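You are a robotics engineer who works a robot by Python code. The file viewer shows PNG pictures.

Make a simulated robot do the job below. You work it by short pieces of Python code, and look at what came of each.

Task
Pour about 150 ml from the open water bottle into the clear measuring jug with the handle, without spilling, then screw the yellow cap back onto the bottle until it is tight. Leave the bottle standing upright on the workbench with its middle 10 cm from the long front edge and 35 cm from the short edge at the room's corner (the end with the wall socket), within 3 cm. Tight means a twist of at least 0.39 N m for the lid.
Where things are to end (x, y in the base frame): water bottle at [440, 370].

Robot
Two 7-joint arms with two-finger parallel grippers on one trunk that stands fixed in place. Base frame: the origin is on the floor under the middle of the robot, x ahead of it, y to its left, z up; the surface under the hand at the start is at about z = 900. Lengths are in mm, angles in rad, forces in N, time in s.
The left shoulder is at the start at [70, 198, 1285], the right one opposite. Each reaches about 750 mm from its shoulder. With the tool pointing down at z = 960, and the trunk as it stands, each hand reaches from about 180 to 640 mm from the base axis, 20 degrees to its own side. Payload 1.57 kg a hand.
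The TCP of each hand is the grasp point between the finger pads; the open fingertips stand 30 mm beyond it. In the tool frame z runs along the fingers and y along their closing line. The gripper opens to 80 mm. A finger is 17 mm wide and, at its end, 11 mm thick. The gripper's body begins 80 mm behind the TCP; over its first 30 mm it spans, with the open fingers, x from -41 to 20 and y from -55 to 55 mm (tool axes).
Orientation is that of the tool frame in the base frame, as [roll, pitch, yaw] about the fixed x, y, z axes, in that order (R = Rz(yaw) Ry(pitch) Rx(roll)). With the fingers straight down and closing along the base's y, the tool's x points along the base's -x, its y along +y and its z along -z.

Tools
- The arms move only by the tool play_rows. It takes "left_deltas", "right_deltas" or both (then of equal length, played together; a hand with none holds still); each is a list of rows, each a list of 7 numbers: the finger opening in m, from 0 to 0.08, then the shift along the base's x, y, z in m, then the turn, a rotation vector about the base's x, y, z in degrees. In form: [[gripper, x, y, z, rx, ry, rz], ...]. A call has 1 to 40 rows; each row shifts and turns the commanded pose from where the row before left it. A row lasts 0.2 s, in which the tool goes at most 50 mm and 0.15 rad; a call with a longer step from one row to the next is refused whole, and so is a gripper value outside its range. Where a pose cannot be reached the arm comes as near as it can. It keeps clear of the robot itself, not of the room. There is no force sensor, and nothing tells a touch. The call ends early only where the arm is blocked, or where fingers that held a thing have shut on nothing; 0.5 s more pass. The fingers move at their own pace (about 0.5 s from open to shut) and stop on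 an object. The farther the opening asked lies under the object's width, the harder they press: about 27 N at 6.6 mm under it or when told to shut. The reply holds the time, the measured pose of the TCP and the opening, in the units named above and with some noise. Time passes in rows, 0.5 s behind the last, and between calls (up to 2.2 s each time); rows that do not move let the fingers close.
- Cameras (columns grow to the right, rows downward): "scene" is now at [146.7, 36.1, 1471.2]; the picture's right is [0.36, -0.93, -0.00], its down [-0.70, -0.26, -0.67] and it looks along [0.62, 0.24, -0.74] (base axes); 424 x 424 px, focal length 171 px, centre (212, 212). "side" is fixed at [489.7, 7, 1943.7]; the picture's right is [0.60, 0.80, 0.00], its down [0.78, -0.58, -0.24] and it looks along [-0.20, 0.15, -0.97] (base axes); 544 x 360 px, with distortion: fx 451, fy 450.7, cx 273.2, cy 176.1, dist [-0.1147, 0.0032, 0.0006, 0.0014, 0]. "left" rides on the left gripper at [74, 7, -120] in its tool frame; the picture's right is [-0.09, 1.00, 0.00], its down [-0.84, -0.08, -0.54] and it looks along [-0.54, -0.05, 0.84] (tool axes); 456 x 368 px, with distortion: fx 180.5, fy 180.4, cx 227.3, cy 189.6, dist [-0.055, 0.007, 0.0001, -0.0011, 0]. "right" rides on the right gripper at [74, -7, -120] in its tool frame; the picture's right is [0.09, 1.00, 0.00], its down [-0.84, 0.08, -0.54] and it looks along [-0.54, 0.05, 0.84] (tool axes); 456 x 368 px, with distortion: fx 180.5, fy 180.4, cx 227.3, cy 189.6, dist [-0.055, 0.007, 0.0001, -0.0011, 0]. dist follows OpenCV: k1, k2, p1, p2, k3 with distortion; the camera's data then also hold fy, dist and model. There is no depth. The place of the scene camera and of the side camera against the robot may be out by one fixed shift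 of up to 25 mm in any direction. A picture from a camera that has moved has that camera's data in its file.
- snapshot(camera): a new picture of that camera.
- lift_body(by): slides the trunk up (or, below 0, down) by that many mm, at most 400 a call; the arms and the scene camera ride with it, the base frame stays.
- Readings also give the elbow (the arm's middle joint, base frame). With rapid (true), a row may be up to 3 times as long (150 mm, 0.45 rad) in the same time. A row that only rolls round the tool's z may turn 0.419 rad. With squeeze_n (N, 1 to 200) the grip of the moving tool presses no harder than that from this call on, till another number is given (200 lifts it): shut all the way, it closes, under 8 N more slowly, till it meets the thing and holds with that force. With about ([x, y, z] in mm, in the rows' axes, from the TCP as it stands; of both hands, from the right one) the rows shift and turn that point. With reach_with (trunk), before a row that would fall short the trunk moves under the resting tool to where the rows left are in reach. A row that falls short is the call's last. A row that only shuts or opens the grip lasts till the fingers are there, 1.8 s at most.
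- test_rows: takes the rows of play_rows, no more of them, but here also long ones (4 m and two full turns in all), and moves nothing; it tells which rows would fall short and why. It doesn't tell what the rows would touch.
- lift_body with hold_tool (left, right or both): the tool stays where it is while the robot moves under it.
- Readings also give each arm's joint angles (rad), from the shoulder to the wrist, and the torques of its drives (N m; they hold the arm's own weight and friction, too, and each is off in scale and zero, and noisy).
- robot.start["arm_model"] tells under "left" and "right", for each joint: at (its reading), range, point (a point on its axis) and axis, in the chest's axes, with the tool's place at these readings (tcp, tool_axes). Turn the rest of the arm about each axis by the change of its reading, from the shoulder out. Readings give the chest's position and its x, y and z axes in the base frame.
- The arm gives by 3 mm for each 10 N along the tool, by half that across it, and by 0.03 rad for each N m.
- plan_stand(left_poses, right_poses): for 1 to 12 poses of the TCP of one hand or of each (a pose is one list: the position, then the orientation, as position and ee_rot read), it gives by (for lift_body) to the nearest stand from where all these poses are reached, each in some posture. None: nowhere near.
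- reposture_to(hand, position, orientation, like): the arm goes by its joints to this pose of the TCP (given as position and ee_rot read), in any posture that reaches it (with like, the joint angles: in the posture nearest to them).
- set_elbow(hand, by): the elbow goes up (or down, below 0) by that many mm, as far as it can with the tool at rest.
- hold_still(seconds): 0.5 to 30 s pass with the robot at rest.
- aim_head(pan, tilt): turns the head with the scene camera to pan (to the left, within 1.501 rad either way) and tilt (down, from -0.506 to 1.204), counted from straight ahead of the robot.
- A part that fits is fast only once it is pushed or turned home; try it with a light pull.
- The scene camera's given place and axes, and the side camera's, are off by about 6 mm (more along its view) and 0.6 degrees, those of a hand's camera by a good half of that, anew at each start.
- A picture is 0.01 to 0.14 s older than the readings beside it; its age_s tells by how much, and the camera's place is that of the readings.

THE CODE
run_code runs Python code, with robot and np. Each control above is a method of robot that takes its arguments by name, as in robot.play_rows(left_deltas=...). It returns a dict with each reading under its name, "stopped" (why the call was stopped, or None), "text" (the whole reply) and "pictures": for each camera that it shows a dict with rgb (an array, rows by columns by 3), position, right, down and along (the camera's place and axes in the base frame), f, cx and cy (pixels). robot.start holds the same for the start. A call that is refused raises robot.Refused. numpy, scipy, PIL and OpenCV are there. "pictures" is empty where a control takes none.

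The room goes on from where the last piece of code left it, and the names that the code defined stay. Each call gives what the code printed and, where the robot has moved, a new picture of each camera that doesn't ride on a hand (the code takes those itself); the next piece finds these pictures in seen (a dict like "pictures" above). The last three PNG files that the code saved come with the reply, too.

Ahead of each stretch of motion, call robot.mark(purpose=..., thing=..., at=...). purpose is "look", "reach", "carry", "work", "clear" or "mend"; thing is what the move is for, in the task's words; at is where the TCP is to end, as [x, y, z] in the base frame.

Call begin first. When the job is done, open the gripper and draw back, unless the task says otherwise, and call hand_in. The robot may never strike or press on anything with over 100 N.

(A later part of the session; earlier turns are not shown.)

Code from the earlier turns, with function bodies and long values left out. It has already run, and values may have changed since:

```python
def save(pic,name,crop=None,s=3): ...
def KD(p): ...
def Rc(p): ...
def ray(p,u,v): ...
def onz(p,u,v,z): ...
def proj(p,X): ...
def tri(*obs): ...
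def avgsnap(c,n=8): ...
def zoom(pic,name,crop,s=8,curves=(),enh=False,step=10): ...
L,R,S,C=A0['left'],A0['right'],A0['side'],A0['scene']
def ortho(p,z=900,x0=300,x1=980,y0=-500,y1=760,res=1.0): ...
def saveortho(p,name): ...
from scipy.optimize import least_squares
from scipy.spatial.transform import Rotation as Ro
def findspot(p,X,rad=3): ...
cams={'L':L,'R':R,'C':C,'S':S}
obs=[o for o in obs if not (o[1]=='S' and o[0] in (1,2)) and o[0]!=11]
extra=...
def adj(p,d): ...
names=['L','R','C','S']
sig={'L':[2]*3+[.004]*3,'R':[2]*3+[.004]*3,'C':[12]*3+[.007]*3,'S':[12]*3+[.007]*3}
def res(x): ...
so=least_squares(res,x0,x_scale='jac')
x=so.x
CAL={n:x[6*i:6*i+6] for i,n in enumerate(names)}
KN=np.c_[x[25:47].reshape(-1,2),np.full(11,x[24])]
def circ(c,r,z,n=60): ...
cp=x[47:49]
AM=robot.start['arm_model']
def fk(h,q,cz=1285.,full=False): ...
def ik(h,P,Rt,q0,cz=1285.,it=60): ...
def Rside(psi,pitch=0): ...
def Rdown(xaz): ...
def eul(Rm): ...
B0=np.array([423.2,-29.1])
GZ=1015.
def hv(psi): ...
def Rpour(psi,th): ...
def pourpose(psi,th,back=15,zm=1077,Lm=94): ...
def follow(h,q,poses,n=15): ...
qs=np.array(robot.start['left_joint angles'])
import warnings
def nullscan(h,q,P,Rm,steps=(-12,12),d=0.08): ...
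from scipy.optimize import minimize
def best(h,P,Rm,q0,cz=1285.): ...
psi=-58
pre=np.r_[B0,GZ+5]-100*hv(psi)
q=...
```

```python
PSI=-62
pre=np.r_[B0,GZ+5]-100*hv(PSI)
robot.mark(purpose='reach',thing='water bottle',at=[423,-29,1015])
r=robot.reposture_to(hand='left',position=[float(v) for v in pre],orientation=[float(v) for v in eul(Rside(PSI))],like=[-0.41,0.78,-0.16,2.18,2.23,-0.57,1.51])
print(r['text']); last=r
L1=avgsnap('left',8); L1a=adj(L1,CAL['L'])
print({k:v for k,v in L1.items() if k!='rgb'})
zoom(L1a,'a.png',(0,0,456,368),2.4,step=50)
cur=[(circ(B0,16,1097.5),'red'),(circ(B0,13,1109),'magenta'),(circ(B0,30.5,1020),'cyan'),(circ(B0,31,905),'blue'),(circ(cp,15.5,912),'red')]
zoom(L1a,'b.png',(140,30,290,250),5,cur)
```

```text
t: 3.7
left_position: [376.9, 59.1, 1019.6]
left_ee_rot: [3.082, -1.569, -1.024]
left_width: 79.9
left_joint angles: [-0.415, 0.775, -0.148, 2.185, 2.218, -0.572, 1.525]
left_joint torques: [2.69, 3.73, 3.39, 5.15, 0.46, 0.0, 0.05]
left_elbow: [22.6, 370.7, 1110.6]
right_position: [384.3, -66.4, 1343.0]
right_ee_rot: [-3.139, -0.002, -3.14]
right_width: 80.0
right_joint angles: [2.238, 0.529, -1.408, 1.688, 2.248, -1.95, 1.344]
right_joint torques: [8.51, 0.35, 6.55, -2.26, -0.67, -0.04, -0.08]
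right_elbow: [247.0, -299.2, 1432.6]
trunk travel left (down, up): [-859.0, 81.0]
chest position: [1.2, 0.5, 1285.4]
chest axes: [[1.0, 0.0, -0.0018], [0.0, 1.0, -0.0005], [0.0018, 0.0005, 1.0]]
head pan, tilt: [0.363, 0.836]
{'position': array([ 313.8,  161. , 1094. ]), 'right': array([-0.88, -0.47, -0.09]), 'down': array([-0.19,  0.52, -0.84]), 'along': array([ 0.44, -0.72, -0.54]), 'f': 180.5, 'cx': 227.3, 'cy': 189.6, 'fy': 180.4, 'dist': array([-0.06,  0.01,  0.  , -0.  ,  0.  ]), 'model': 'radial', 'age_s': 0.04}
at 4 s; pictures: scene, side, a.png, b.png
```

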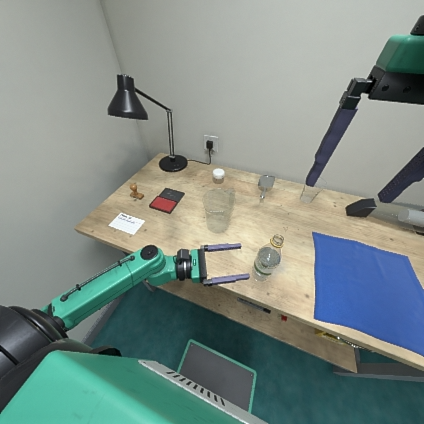

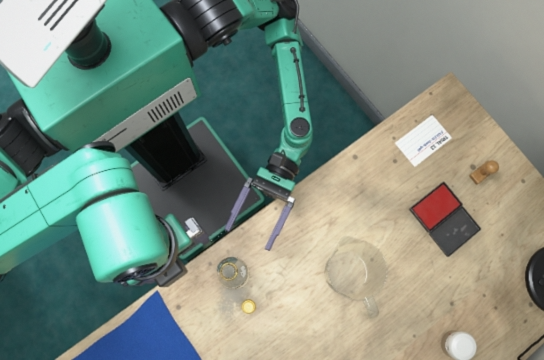

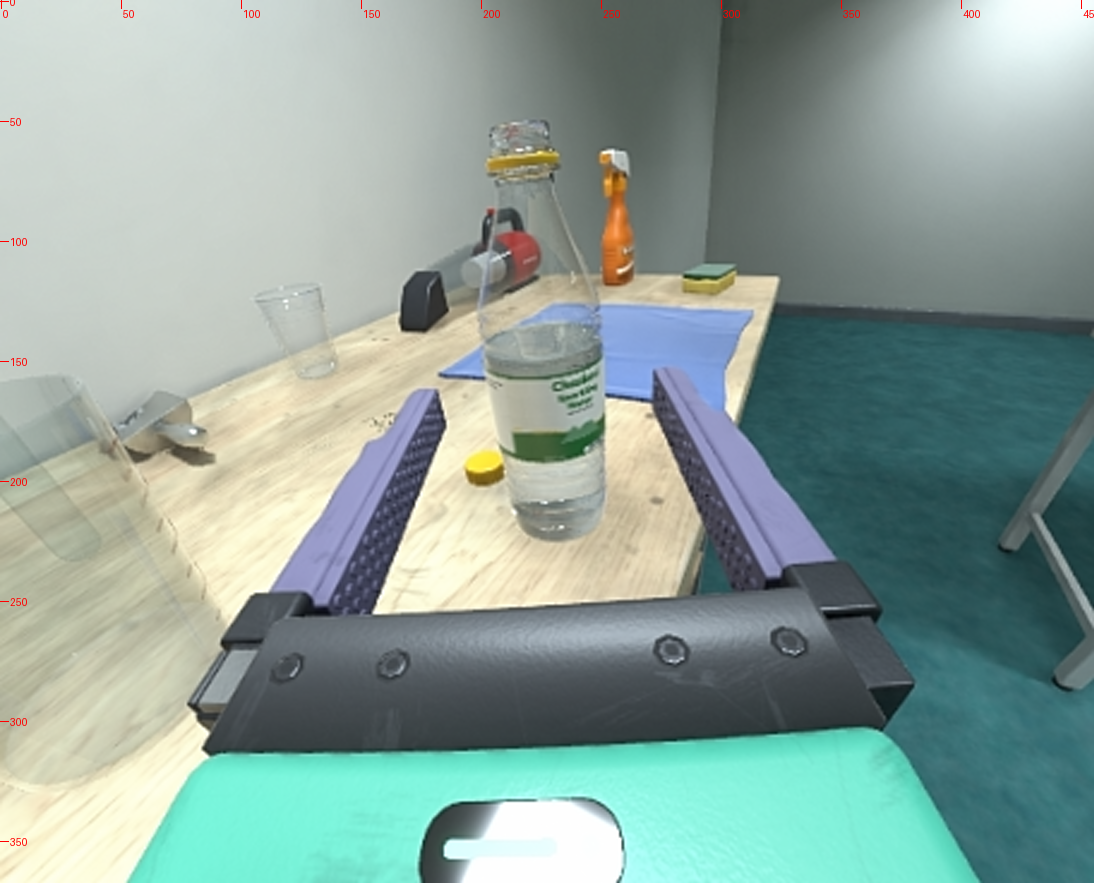

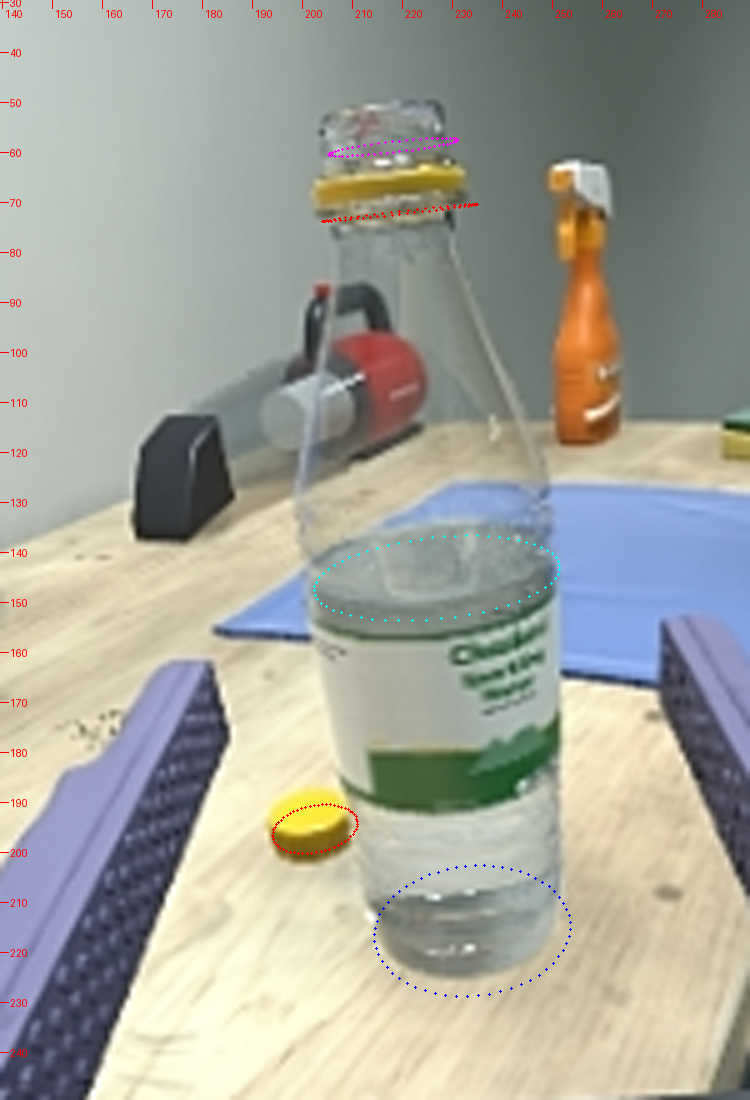

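```python
zoom(L1,'a.png',(185,42,265,142),11,step=5)
zoom(L1,'b.png',(160,130,290,232),10,step=5)
A1={c:avgsnap(c,6) for c in ['scene','side','right']}
zoom(A1['right'],'c.png',(150,60,330,200),7)
```

```text
at 4 s; pictures: a.png, b.png, c.png
```

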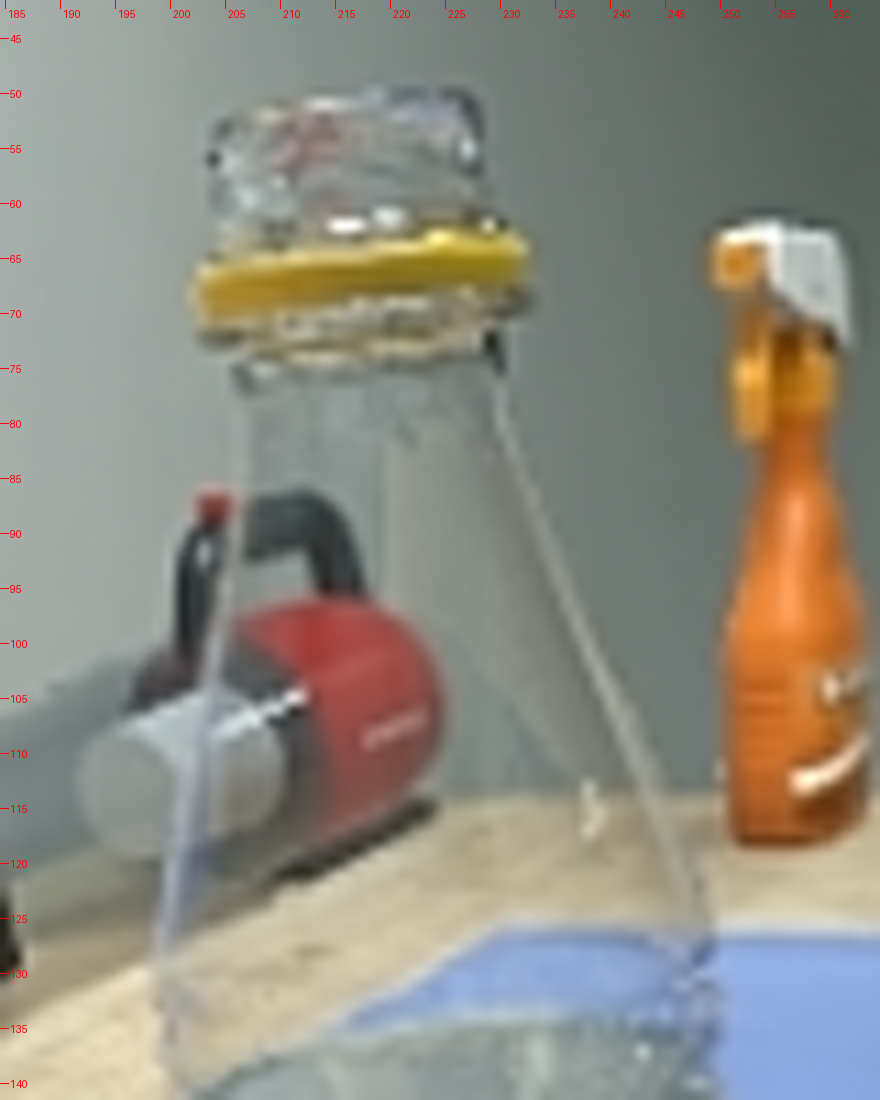

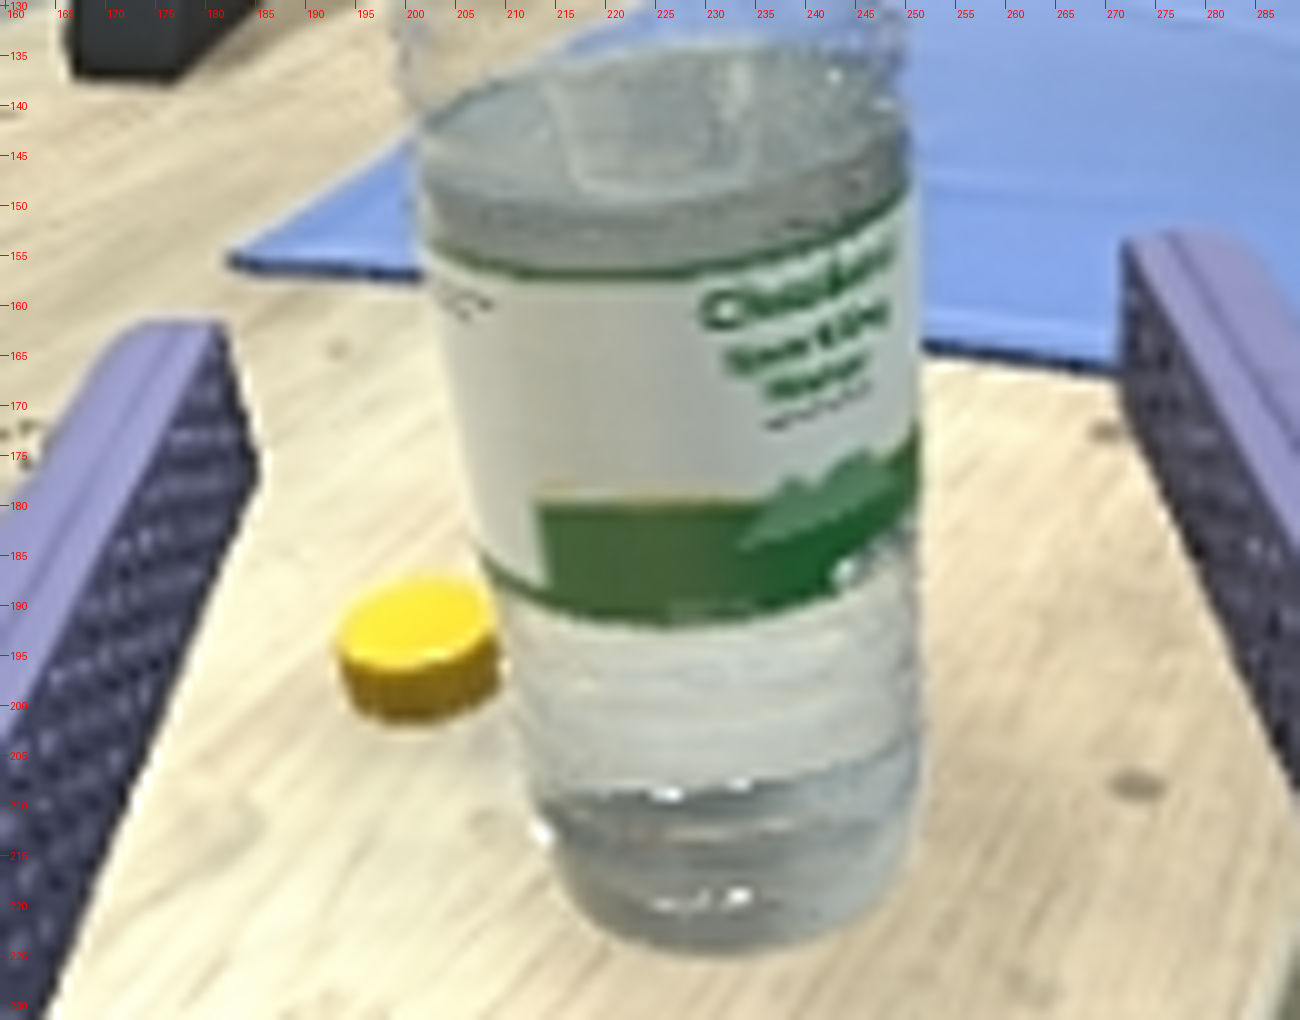

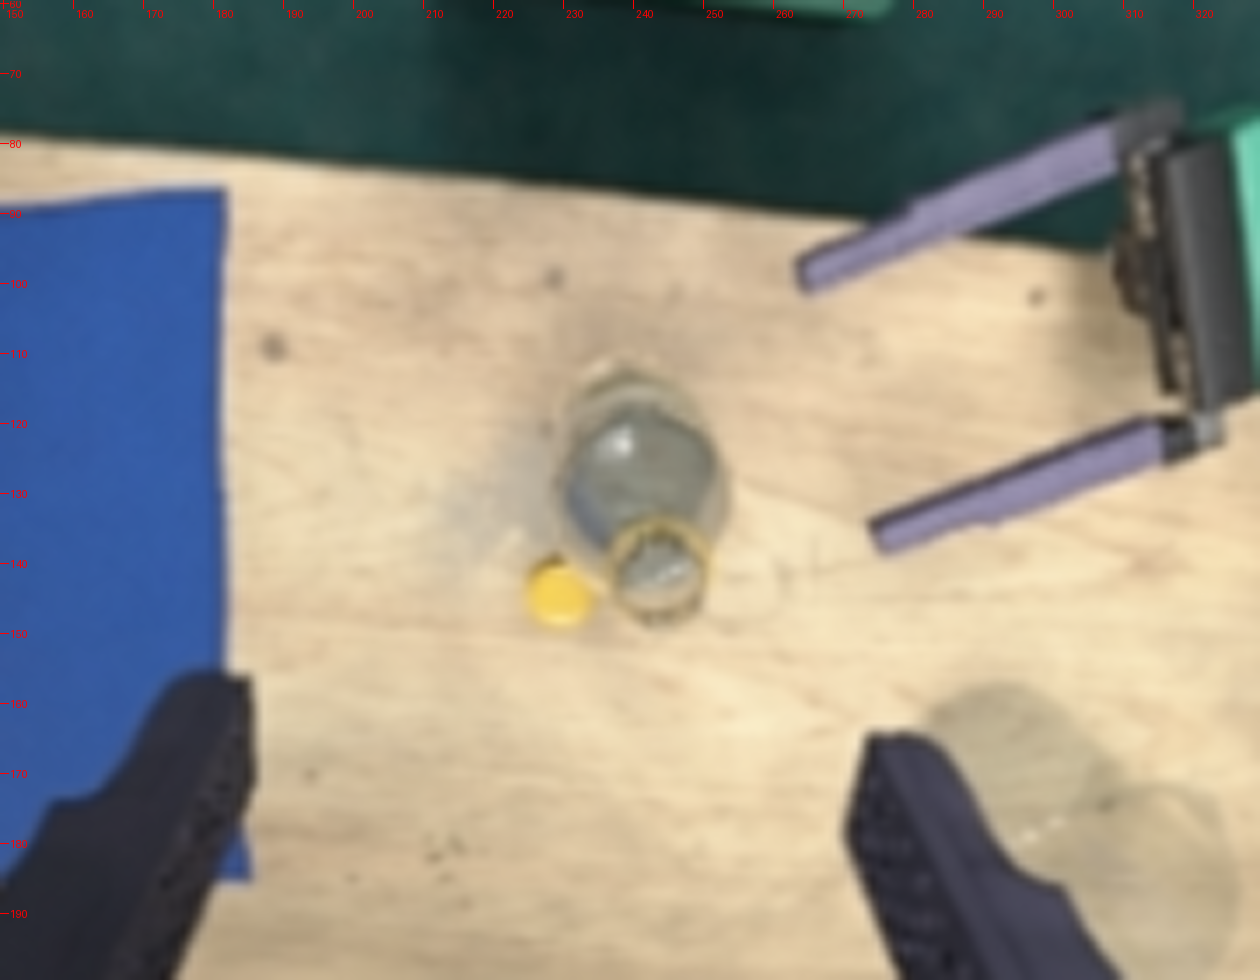

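```python
def pose(r,h): return np.array(r[h+'_position'],float),Ro.from_euler('xyz',r[h+'_ee_rot']).as_matrix()
PICS={'L':(L,'L'),'R':(R,'R'),'C':(C,'C'),'S':(S,'S'),'L1':(L1,'L')}
obs2=list(obs)
for i in (6,7):
    f=findspot(L1,KN[i],4); print(f); obs2.append((i,'L1',f[0],f[1]))
extra2=extra+[(0,'L1',201,191.8),(1,'L1',217.2,66.7),(2,'L1',181.8,155.5),(2,'L',*proj(L,[980-310,760-954,900])[0]),(2,'R',183.7,185.5)]
tips=[('L',pose(robot.start,'left'),-1,181.5,161.6),('L',pose(robot.start,'left'),1,271.6,153.2),('R',pose(robot.start,'right'),-1,185,156.2),('R',pose(robot.start,'right'),1,273.3,164.3)]
pn=list(PICS)
def res2(x,show=False):
    m={n:x[6*i:6*i+6] for i,n in enumerate(names)}; z=x[24]; K=x[25:47].reshape(-1,2); E=x[47:56].reshape(-1,3); tp=x[56:59]; pe=x[59:].reshape(-1,6); r=[]
    cs={k:adj(PICS[k][0],m[PICS[k][1]]+pe[j]) for j,k in enumerate(pn)}
    for i,n,u,v in obs2: r+=list((proj(cs[n],[K[i,0],K[i,1],z])[0]-[u,v])/.25)
    for i,n,u,v in extra2:
        e=proj(cs[n],E[i])[0]-[u,v]; r+=list(e/.5)
        if show: print(i,n,e)
    for n,(P,Rm),sg,u,v in tips:
        e=proj(adj(cams[n],m[n]),P+Rm@(tp*[1,sg,1]))[0]-[u,v]; r+=list(e/.5)
        if show: print('tip',n,e)
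    for n in names: r+=list(m[n]/sig[n])
    r+=list((pe/([.7]*3+[.002]*3)).ravel()); r+=list((tp-[8.5,40,30])/[1,.5,1]); r.append((z-900)/3)
    return r
sig['L']=sig['R']=[2,2,3]+[.005]*3
so=least_squares(res2,np.r_[x[:53],670,-194,901,8.5,40,30,np.zeros(6*len(pn))],x_scale='jac'); x2=so.x; res2(x2,True)
np.set_printoptions(precision=4)
CAL={n:x2[6*i:6*i+6] for i,n in enumerate(names)}; PE=dict(zip(pn,x2[59:].reshape(-1,6)))
print(so.cost,x2[24],x2[47:59].reshape(-1,3)); print(CAL); print(PE)
KN=np.c_[x2[25:47].reshape(-1,2),np.full(11,x2[24])]
```

```text
(np.float64(273.1537925559639), np.float64(208.14083073672887), np.float64(33.26135033160818))
None
Traceback (most recent call last):
  File "code14", line 6, in <module>
    f=findspot(L1,KN[i],4); print(f); obs2.append((i,'L1',f[0],f[1]))
                                                          ~^^^
TypeError: 'NoneType' object is not subscriptable
at 4 s; pictures: none, as the robot has not moved
```

```python
obs2=list(obs)+[(6,'L1',273.15,208.14),(7,'L1',270.2,172.7)]
extra2=extra+[(0,'L1',201,191.8),(1,'L1',217.2,66.7),(2,'L1',181.8,155.5),(2,'L',*proj(L,[980-310,760-954,900])[0]),(2,'R',185.7,185.5)]
tips=[('L',pose(robot.start,'left'),-1,181.5,161.6),('L',pose(robot.start,'left'),1,271.6,153.2),('R',pose(robot.start,'right'),-1,185,156.2),('R',pose(robot.start,'right'),1,273.3,164.3)]
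pn=list(PICS)
def res2(x,show=False):
    m={n:x[6*i:6*i+6] for i,n in enumerate(names)}; z=x[24]; K=x[25:47].reshape(-1,2); E=x[47:56].reshape(-1,3); tp=x[56:59]; pe=x[59:].reshape(-1,6); r=[]
    cs={k:adj(PICS[k][0],m[PICS[k][1]]+pe[j]) for j,k in enumerate(pn)}
    for i,n,u,v in obs2: r+=list((proj(cs[n],[K[i,0],K[i,1],z])[0]-[u,v])/.25)
    for i,n,u,v in extra2:
        e=proj(cs[n],E[i])[0]-[u,v]; r+=list(e/.5)
        if show: print(i,n,e)
    for n,(P,Rm),sg,u,v in tips:
        e=proj(adj(cams[n],m[n]),P+Rm@(tp*[1,sg,1]))[0]-[u,v]; r+=list(e/.5)
        if show: print('tip',n,e)
    for n in names: r+=list(m[n]/sig[n])
    r+=list((pe/([.7]*3+[.002]*3)).ravel()); r+=list((tp-[8.5,40,30])/[1,.5,1]); r.append((z-900)/3)
    return r
sig['L']=sig['R']=[2,2,3]+[.005]*3
so=least_squares(res2,np.r_[x[:53],670,-194,901,8.5,40,30,np.zeros(6*len(pn))],x_scale='jac'); x2=so.x; res2(x2,True)
np.set_printoptions(precision=4)
CAL={n:x2[6*i:6*i+6] for i,n in enumerate(names)}; PE=dict(zip(pn,x2[59:].reshape(-1,6)))
print(so.cost,x2[24],x2[47:59].reshape(-1,3)); print(CAL); print(PE)
KN=np.c_[x2[25:47].reshape(-1,2),np.full(11,x2[24])]
```

```text
0 L [-0.06  0.09]
0 R [0.34 0.13]
0 S [-0.24  0.08]
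1 L [-0.23 -0.35]
1 R [0.23 0.52]
1 S [-0.05  0.04]
1 C [0.1 0.1]
0 L1 [0.02 0.09]
1 L1 [-0.1   0.13]
2 L1 [-0.39  0.21]
2 L [-0.37 -0.01]
2 R [-0.04 -0.18]
tip L [ 0.43 -0.15]
tip L [-0.09  0.31]
tip R [-0.21  0.11]
tip R [ 0.04 -0.34]
19.21486241454969 900.1397664933337 [[ 498.935   -50.3992  912.0199]
 [ 425.4352  -30.3078 1098.3863]
 [ 669.3304 -194.4622  905.1255]
 [   8.7121   40.3737   29.5581]]
{'L': array([ 0.7326,  2.8609,  1.1912,  0.0033,  0.0019, -0.0033]), 'R': array([-1.902 , -0.2987, -2.4953,  0.0053,  0.0007,  0.0022]), 'C': array([-2.3129,  1.0952,  9.4542,  0.0011, -0.004 ,  0.0067]), 'S': array([10.1338,  1.641 , -3.6017,  0.0006, -0.0051,  0.0015])}
{'L': array([-0.4482, -0.3876, -0.4597, -0.0012,  0.0019,  0.0002]), 'R': array([ 0.1486,  0.453 ,  0.0504,  0.0016, -0.0004, -0.0001]), 'C': array([-0.0079,  0.0037,  0.0322,  0.0001, -0.0003,  0.0005]), 'S': array([ 0.0345,  0.0056, -0.0123,  0.    , -0.0004,  0.0001]), 'L1': array([-0.2029,  0.3644,  0.1552,  0.0012, -0.0006, -0.0002])}
at 4 s; pictures: none, as the robot has not moved
```

```python
np.set_printoptions(precision=2)
B0=x2[50:52].copy(); cp=x2[47:49].copy()
La,Ra,Ca,Sa,L1a=[adj(PICS[k][0],CAL[PICS[k][1]]+PE[k]) for k in pn]
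def sil(p,u,v,c=None,ax=(0,0,1)):
    o,d=ray(p,u,v); c=np.r_[B0,900] if c is None else np.array(c); ax=np.array(ax,float)
    n=np.cross(d,ax); n/=np.linalg.norm(n); rr=(o-c)@n
    t=np.linalg.lstsq(np.c_[ax,-d],o-c,rcond=None)[0]; return round(rr,1),round(t[0],1)
def oncyl(p,u,v,r,far=False,c=None,ax=(0,0,1)):
    o,d=ray(p,u,v); c=np.r_[B0,900] if c is None else np.array(c); ax=np.array(ax,float)
    M=np.eye(3)-np.outer(ax,ax); a=M@d; b=M@(o-c); A=a@a;Bq=a@b;Cq=b@b-r*r
    t=(-Bq+(1 if far else -1)*np.sqrt(max(Bq*Bq-A*Cq,0)))/A; return o+t*d
for uv in [(203.8,53),(228.3,50.3),(203.3,56),(228.7,55),(202,68),(232.4,65),(205.6,76),(230.3,73),(206.2,80),(230.7,79),(205.5,87),(233,85),(203.7,96),(237.4,95),(201.7,105),(242,105),(199.8,115),(246.3,115),(198.6,127),(249.2,124),(198.7,134),(250,134),(200.5,145),(250.7,143),(201.8,154),(251.4,151),(204.5,171),(251.6,170),(207.2,185),(251.7,179),(210.7,204),(251.9,202),(212.7,213),(250.3,214)]:
    print(uv,sil(L1a,*uv))
print('water far',oncyl(L1a,227,134.2,30,True),'near',oncyl(L1a,224,150,30))
print('label',oncyl(L1a,222,156.3,31),oncyl(L1a,227,192.3,31))
print('cap',sil(L1a,193.2,194,np.r_[cp,900]),oncyl(L1a,200,196.3,15.5,c=np.r_[cp,900]),oncyl(L1a,201,202,15.5,c=np.r_[cp,900]))
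cur=[(circ(B0,16,1098.4),'red'),(circ(B0,12.5,1112),'magenta'),(circ(B0,30,1020),'cyan'),(circ(B0,31,1011),'red'),(circ(B0,31,960),'red'),(circ(B0,27,903),'blue'),(circ(cp,15.5,912),'red'),(circ(cp,15.5,900),'blue')]
zoom(L1a,'a.png',(170,40,280,235),6,cur)
zoom(La,'b.png',(30,80,150,160),9,cur)
J=np.array([570.,172.5])
cur=[(circ(J,47,901),'blue'),(circ(J,60,1040),'red')]
zoom(L1a,'c.png',(0,140,120,340),5,cur,enh=True)
```

```text
(203.8, 53) (np.float64(-11.7), np.float64(211.5))
(228.3, 50.3) (np.float64(12.9), np.float64(211.5))
(203.3, 56) (np.float64(-12.6), np.float64(209.0))
(228.7, 55) (np.float64(12.9), np.float64(207.5))
(202, 68) (np.float64(-15.6), np.float64(198.8))
(232.4, 65) (np.float64(15.9), np.float64(198.5))
(205.6, 76) (np.float64(-13.1), np.float64(191.3))
(230.3, 73) (np.float64(13.1), np.float64(191.5))
(206.2, 80) (np.float64(-13.0), np.float64(187.5))
(230.7, 79) (np.float64(13.0), np.float64(185.9))
(205.5, 87) (np.float64(-14.8), np.float64(181.0))
(233, 85) (np.float64(15.0), np.float64(180.0))
(203.7, 96) (np.float64(-18.1), np.float64(172.5))
(237.4, 95) (np.float64(19.0), np.float64(169.8))
(201.7, 105) (np.float64(-21.8), np.float64(163.7))
(242, 105) (np.float64(23.5), np.float64(159.1))
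(199.8, 115) (np.float64(-25.7), np.float64(153.5))
(246.3, 115) (np.float64(27.8), np.float64(148.0))
(198.6, 127) (np.float64(-29.4), np.float64(140.5))
(249.2, 124) (np.float64(30.8), np.float64(137.7))
(198.7, 134) (np.float64(-30.7), np.float64(132.4))
(250, 134) (np.float64(31.4), np.float64(125.8))
(200.5, 145) (np.float64(-30.9), np.float64(118.7))
(250.7, 143) (np.float64(31.9), np.float64(114.5))
(201.8, 154) (np.float64(-31.3), np.float64(106.9))
(251.4, 151) (np.float64(32.5), np.float64(104.0))
(204.5, 171) (np.float64(-31.8), np.float64(82.7))
(251.6, 170) (np.float64(32.1), np.float64(76.8))
(207.2, 185) (np.float64(-31.7), np.float64(60.5))
(251.7, 179) (np.float64(31.9), np.float64(62.7))
(210.7, 204) (np.float64(-31.7), np.float64(26.6))
(251.9, 202) (np.float64(31.3), np.float64(22.3))
(212.7, 213) (np.float64(-31.2), np.float64(8.6))
(250.3, 214) (np.float64(28.3), np.float64(-2.1))
water far [ 437.19  -57.91 1018.73] near [ 412.19   -3.39 1018.55]
label [ 414.48   -1.31 1011.62] [413.64  -1.64 962.26]
cap (np.float64(-14.6), np.float64(11.5)) [491.46 -36.82 913.09] [491.85 -36.61 900.56]
at 4 s; pictures: a.png, b.png, c.png
```

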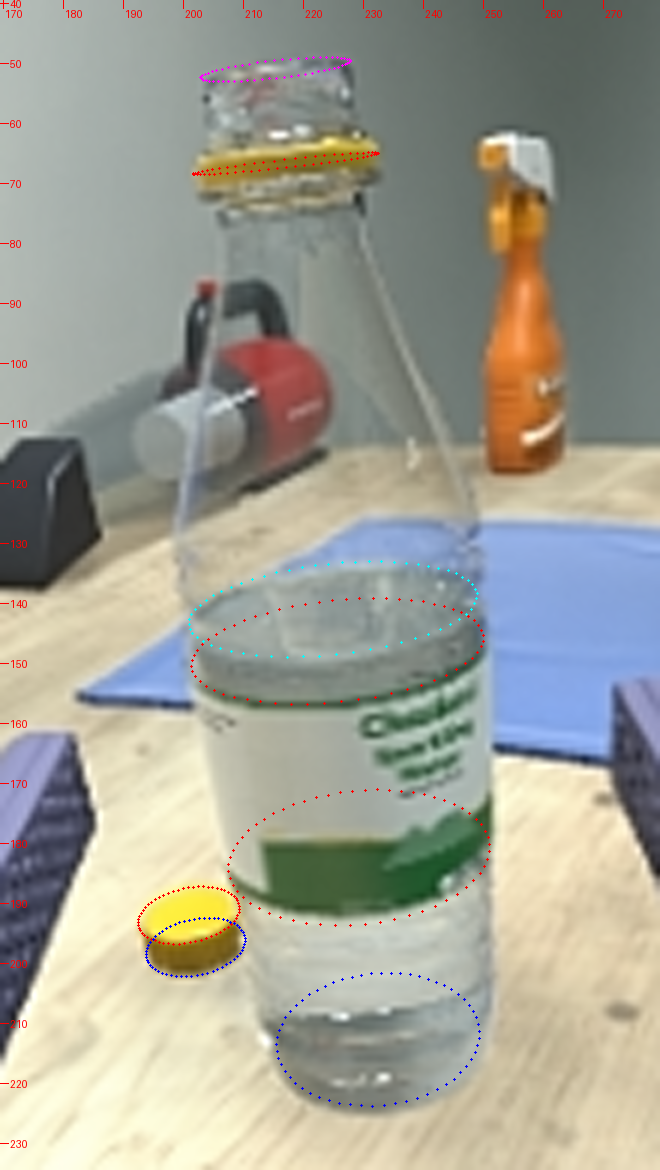

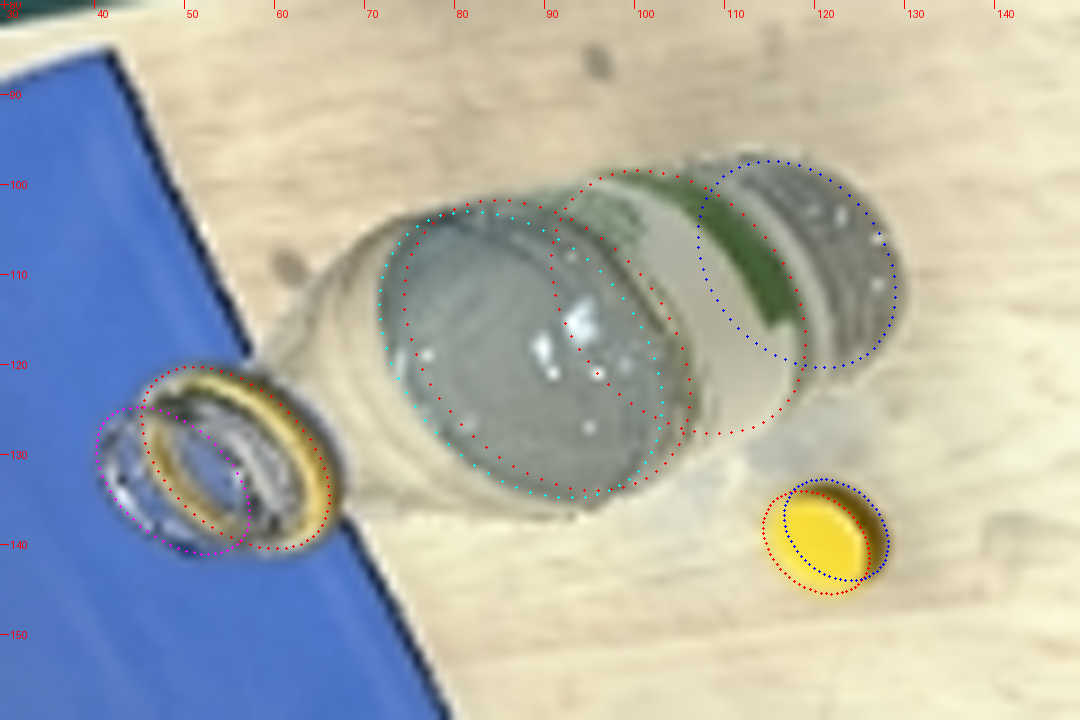

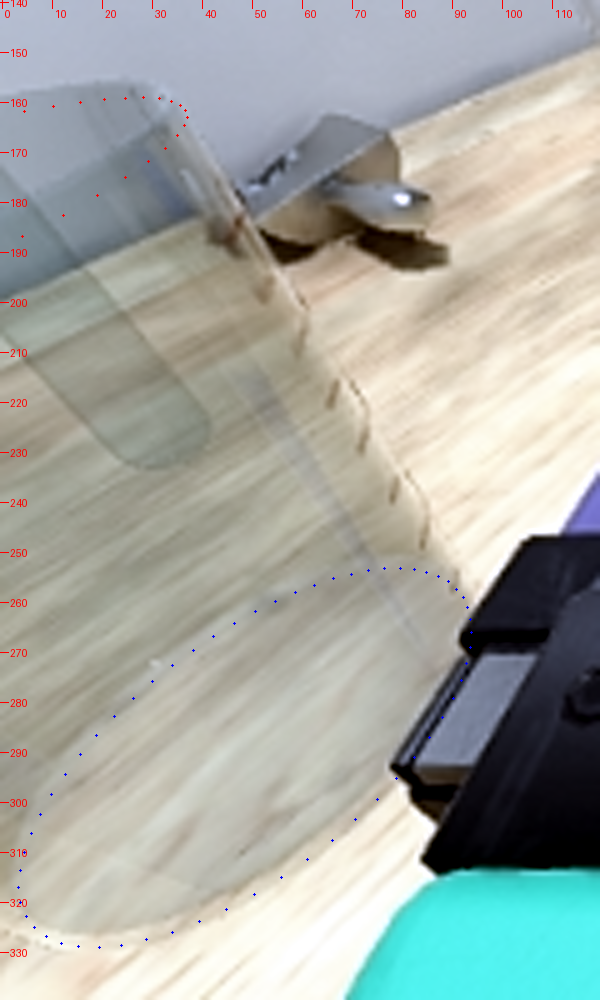

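```python
prof_h=[2,4,10,20,128,139,151,161.4,171,180.5,187,192,211.5]; prof_r=[24,27,30,30.9,30.9,29.4,26.1,22,17.9,14.2,12.1,10.9,10.9]
hh=np.arange(2.25,211.5,.5); rr=np.interp(hh,prof_h,prof_r)
def vol(th,head=0):
    t=np.radians(th); lvl=211.5*np.cos(t)-10.9*np.sin(t)+head
    d=np.clip((lvl-hh*np.cos(t))/np.sin(t)/rr,-1,1)
    return (rr**2*(np.arccos(-d)+d*np.sqrt(1-d*d))).sum()*.5/1000
def volup(h): return (np.pi*rr[hh<h]**2).sum()*.5/1000
V0=volup(118.6); print('V0',V0,'cap',volup(212))
for th in range(66,94,2): print(th,round(vol(th)),round(vol(th,2)),round(vol(th,5)))
OFF=5.; LM=1111.5-GZ
def ppose(psi,th,phi=0,back=15,zm=1078):
    Rm=Rpour(psi,th)@Ro.from_rotvec([np.radians(phi),0,0]).as_matrix(); m=np.r_[J,zm]-back*hv(psi+90); return m-Rm@[LM,0,OFF],Rm
def rows_from(p0,poses,g):
    out=[];P0_,R0_=p0
    for k,(P,Rm) in enumerate(poses):
        gg=g[k] if hasattr(g,'__len__') else g
        out.append([float(gg)]+[float(v) for v in (np.array(P)-P0_)/1000]+[float(v) for v in np.degrees(Ro.from_matrix(Rm@R0_.T).as_rotvec())]); P0_,R0_=np.array(P,float),Rm
    return out
CMD={'left':(pre.copy(),Rside(PSI)),'right':pose(robot.start,'right')}
grasp=(np.r_[B0,GZ]-OFF*hv(PSI),Rside(PSI))
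for ps,ph in [(-50,0),(-50,-8),(-50,-15),(-62,-10)]:
    seq=[grasp,(grasp[0]+[0,0,30],grasp[1]),ppose(ps,65,ph),ppose(ps,80,ph),ppose(ps,86,ph),ppose(ps,89,ph),ppose(ps,92,ph),ppose(ps,96,ph),ppose(ps,100,ph)]
    print(ps,ph,robot.test_rows(left_deltas=rows_from(CMD['left'],seq,0.08))['text'])
```

```text
V0 344.0086628326536 cap 484.5975325864686
66 463 468 476
68 456 463 471
70 447 455 466
72 436 446 458
74 422 433 448
76 403 416 434
78 378 394 416
80 343 362 389
82 303 323 353
84 259 280 312
86 215 236 268
88 170 191 223
90 127 147 178
92 87 106 135
-50 0 left hand would fall short: row 9 (row 9: joint 5, 7 at its end (1 is at the shoulder); short by 7.0 mm and 0.07 rad; another posture of the arm reaches the last pose; with reach_with the robot looks for a place from which the rows are in reach)
-50 -8 every row is in reach
-50 -15 every row is in reach
-62 -10 every row is in reach
at 4 s; pictures: scene, side
```

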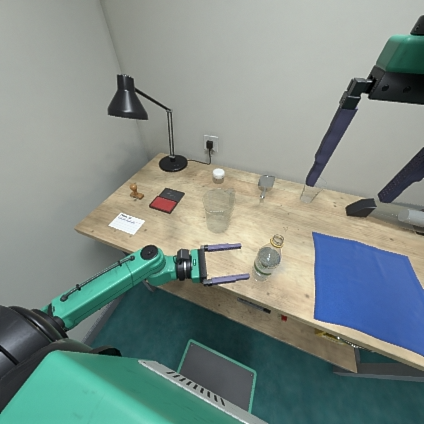

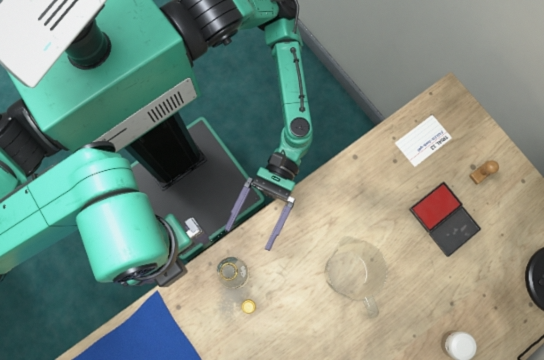

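```python
def ease(s): s=np.clip(s,0,1); return s*s*(3-2*s)
def lerp(a,b,s):
    rv=Ro.from_matrix(b[1]@a[1].T).as_rotvec(); return (np.array(a[0])+(np.array(b[0])-np.array(a[0]))*s,Ro.from_rotvec(rv*s).as_matrix()@a[1])
def seg(a,b,n): return [lerp(a,b,ease((k+1)/n)) for k in range(n)]
def play(left=None,gl=None,right=None,gr=None,show=True,**kw):
    global last
    a={}
    if left: a['left_deltas']=rows_from(CMD['left'],left,gl)
    if right: a['right_deltas']=rows_from(CMD['right'],right,gr)
    r=robot.play_rows(**a,**kw); last=r
    if left: CMD['left']=(np.array(left[-1][0],float),left[-1][1])
    if right: CMD['right']=(np.array(right[-1][0],float),right[-1][1])
    if r['stopped']: print('STOPPED',r['text'])
    if show: rep(r)
    return r
def rep(r):
    print('t',r['t'])
    for h in ('left','right'):
        P,Rm=pose(r,h); print(h,P,'dP',P-CMD[h][0],'dR',np.degrees(Ro.from_matrix(Rm@CMD[h][1].T).as_rotvec()),'w',r[h+'_width'],'\n   q',r[h+'_joint angles'],'tau',r[h+'_joint torques'])
robot.mark(purpose='reach',thing='water bottle',at=[float(v) for v in grasp[0]])
ps=seg(CMD['left'],grasp,7)
r=play(left=ps+[grasp,grasp],gl=[0.08]*6+[0.076,0.076,0.0],squeeze_n=20)
print(r['text'])
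L2=avgsnap('left',6); L2a=adj(L2,CAL['L']); r2=r
cur=[(circ(B0,16,1098.4),'red'),(circ(B0,12.5,1111.5),'magenta'),(circ(B0,30.5,1018.6),'cyan'),(circ(B0,31.8,1011.6),'red'),(circ(B0,31.8,962),'red')]
zoom(L2a,'a.png',(130,0,320,260),4.5,cur)
```

```text
t 7.0
left [ 424.5  -26.1 1016.3] dP [ 1.41 -0.21  1.3 ] dR [-0.27 -0.03 -0.2 ] w 61.6 
   q [0.01, 0.656, -0.6, 2.049, 1.932, -0.342, 1.758] tau [3.91, 1.67, 2.88, 4.0, 0.04, -0.03, 0.02]
right [ 385.1  -67.1 1342.1] dP [ 0.8 -0.6 -1.2] dR [0. 0. 0.] w 80.0 
   q [2.238, 0.529, -1.408, 1.689, 2.248, -1.95, 1.346] tau [8.66, 0.18, 6.48, -2.08, -0.62, -0.02, -0.09]
t: 7.0
left_position: [424.5, -26.1, 1016.3]
left_ee_rot: [0.364, -1.566, 1.692]
left_width: 61.6
left_joint angles: [0.01, 0.656, -0.6, 2.049, 1.932, -0.342, 1.758]
left_joint torques: [3.91, 1.67, 2.88, 4.0, 0.04, -0.03, 0.02]
left_elbow: [94.3, 337.3, 1075.9]
right_position: [385.1, -67.1, 1342.1]
right_ee_rot: [-3.141, -0.002, -3.14]
right_width: 80.0
right_joint angles: [2.238, 0.529, -1.408, 1.689, 2.248, -1.95, 1.346]
right_joint torques: [8.66, 0.18, 6.48, -2.08, -0.62, -0.02, -0.09]
right_elbow: [247.0, -299.2, 1432.6]
left joints allow a turn about the tool's z of: [4.887, -1.92]
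trunk travel left (down, up): [-859.0, 81.0]
chest position: [2.8, 0.4, 1285.5]
chest axes: [[1.0, 0.0, -0.0019], [0.0, 1.0, 0.0], [0.0019, 0.0, 1.0]]
head pan, tilt: [0.363, 0.836]
at 7 s; pictures: scene, side, a.png
```

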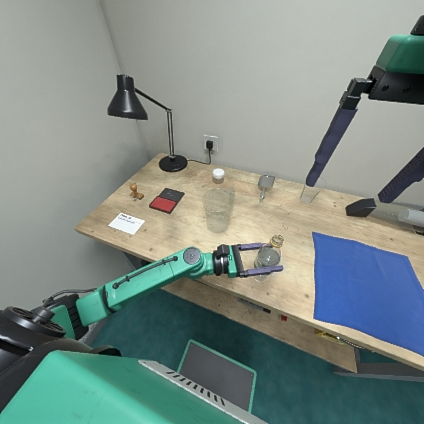

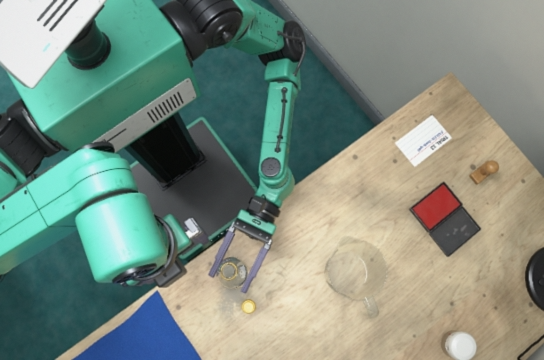

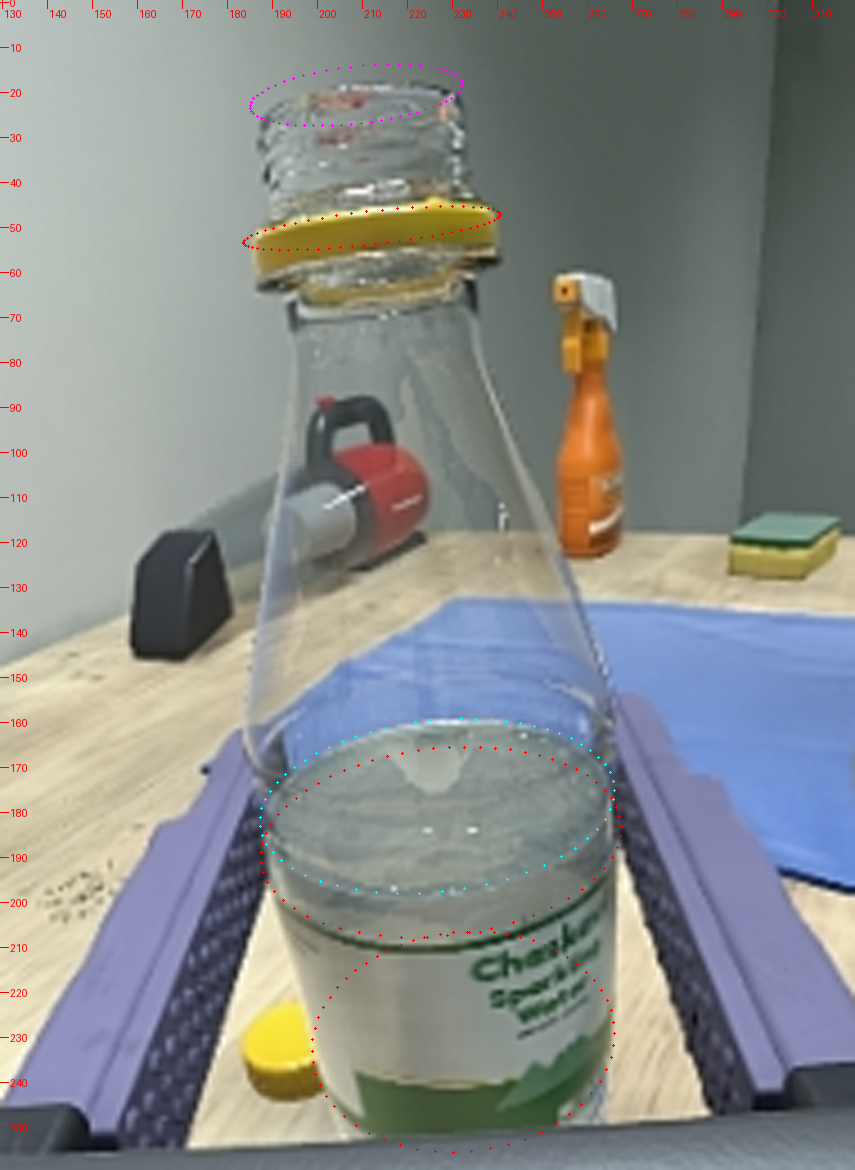

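```python
zoom(L2,'a.png',(175,8,255,98),12,step=5)
zoom(L2,'b.png',(175,90,280,190),10,step=5)
zoom(L2,'c.png',(175,155,280,255),10,step=5)
```

```text
at 7 s; pictures: a.png, b.png, c.png
```

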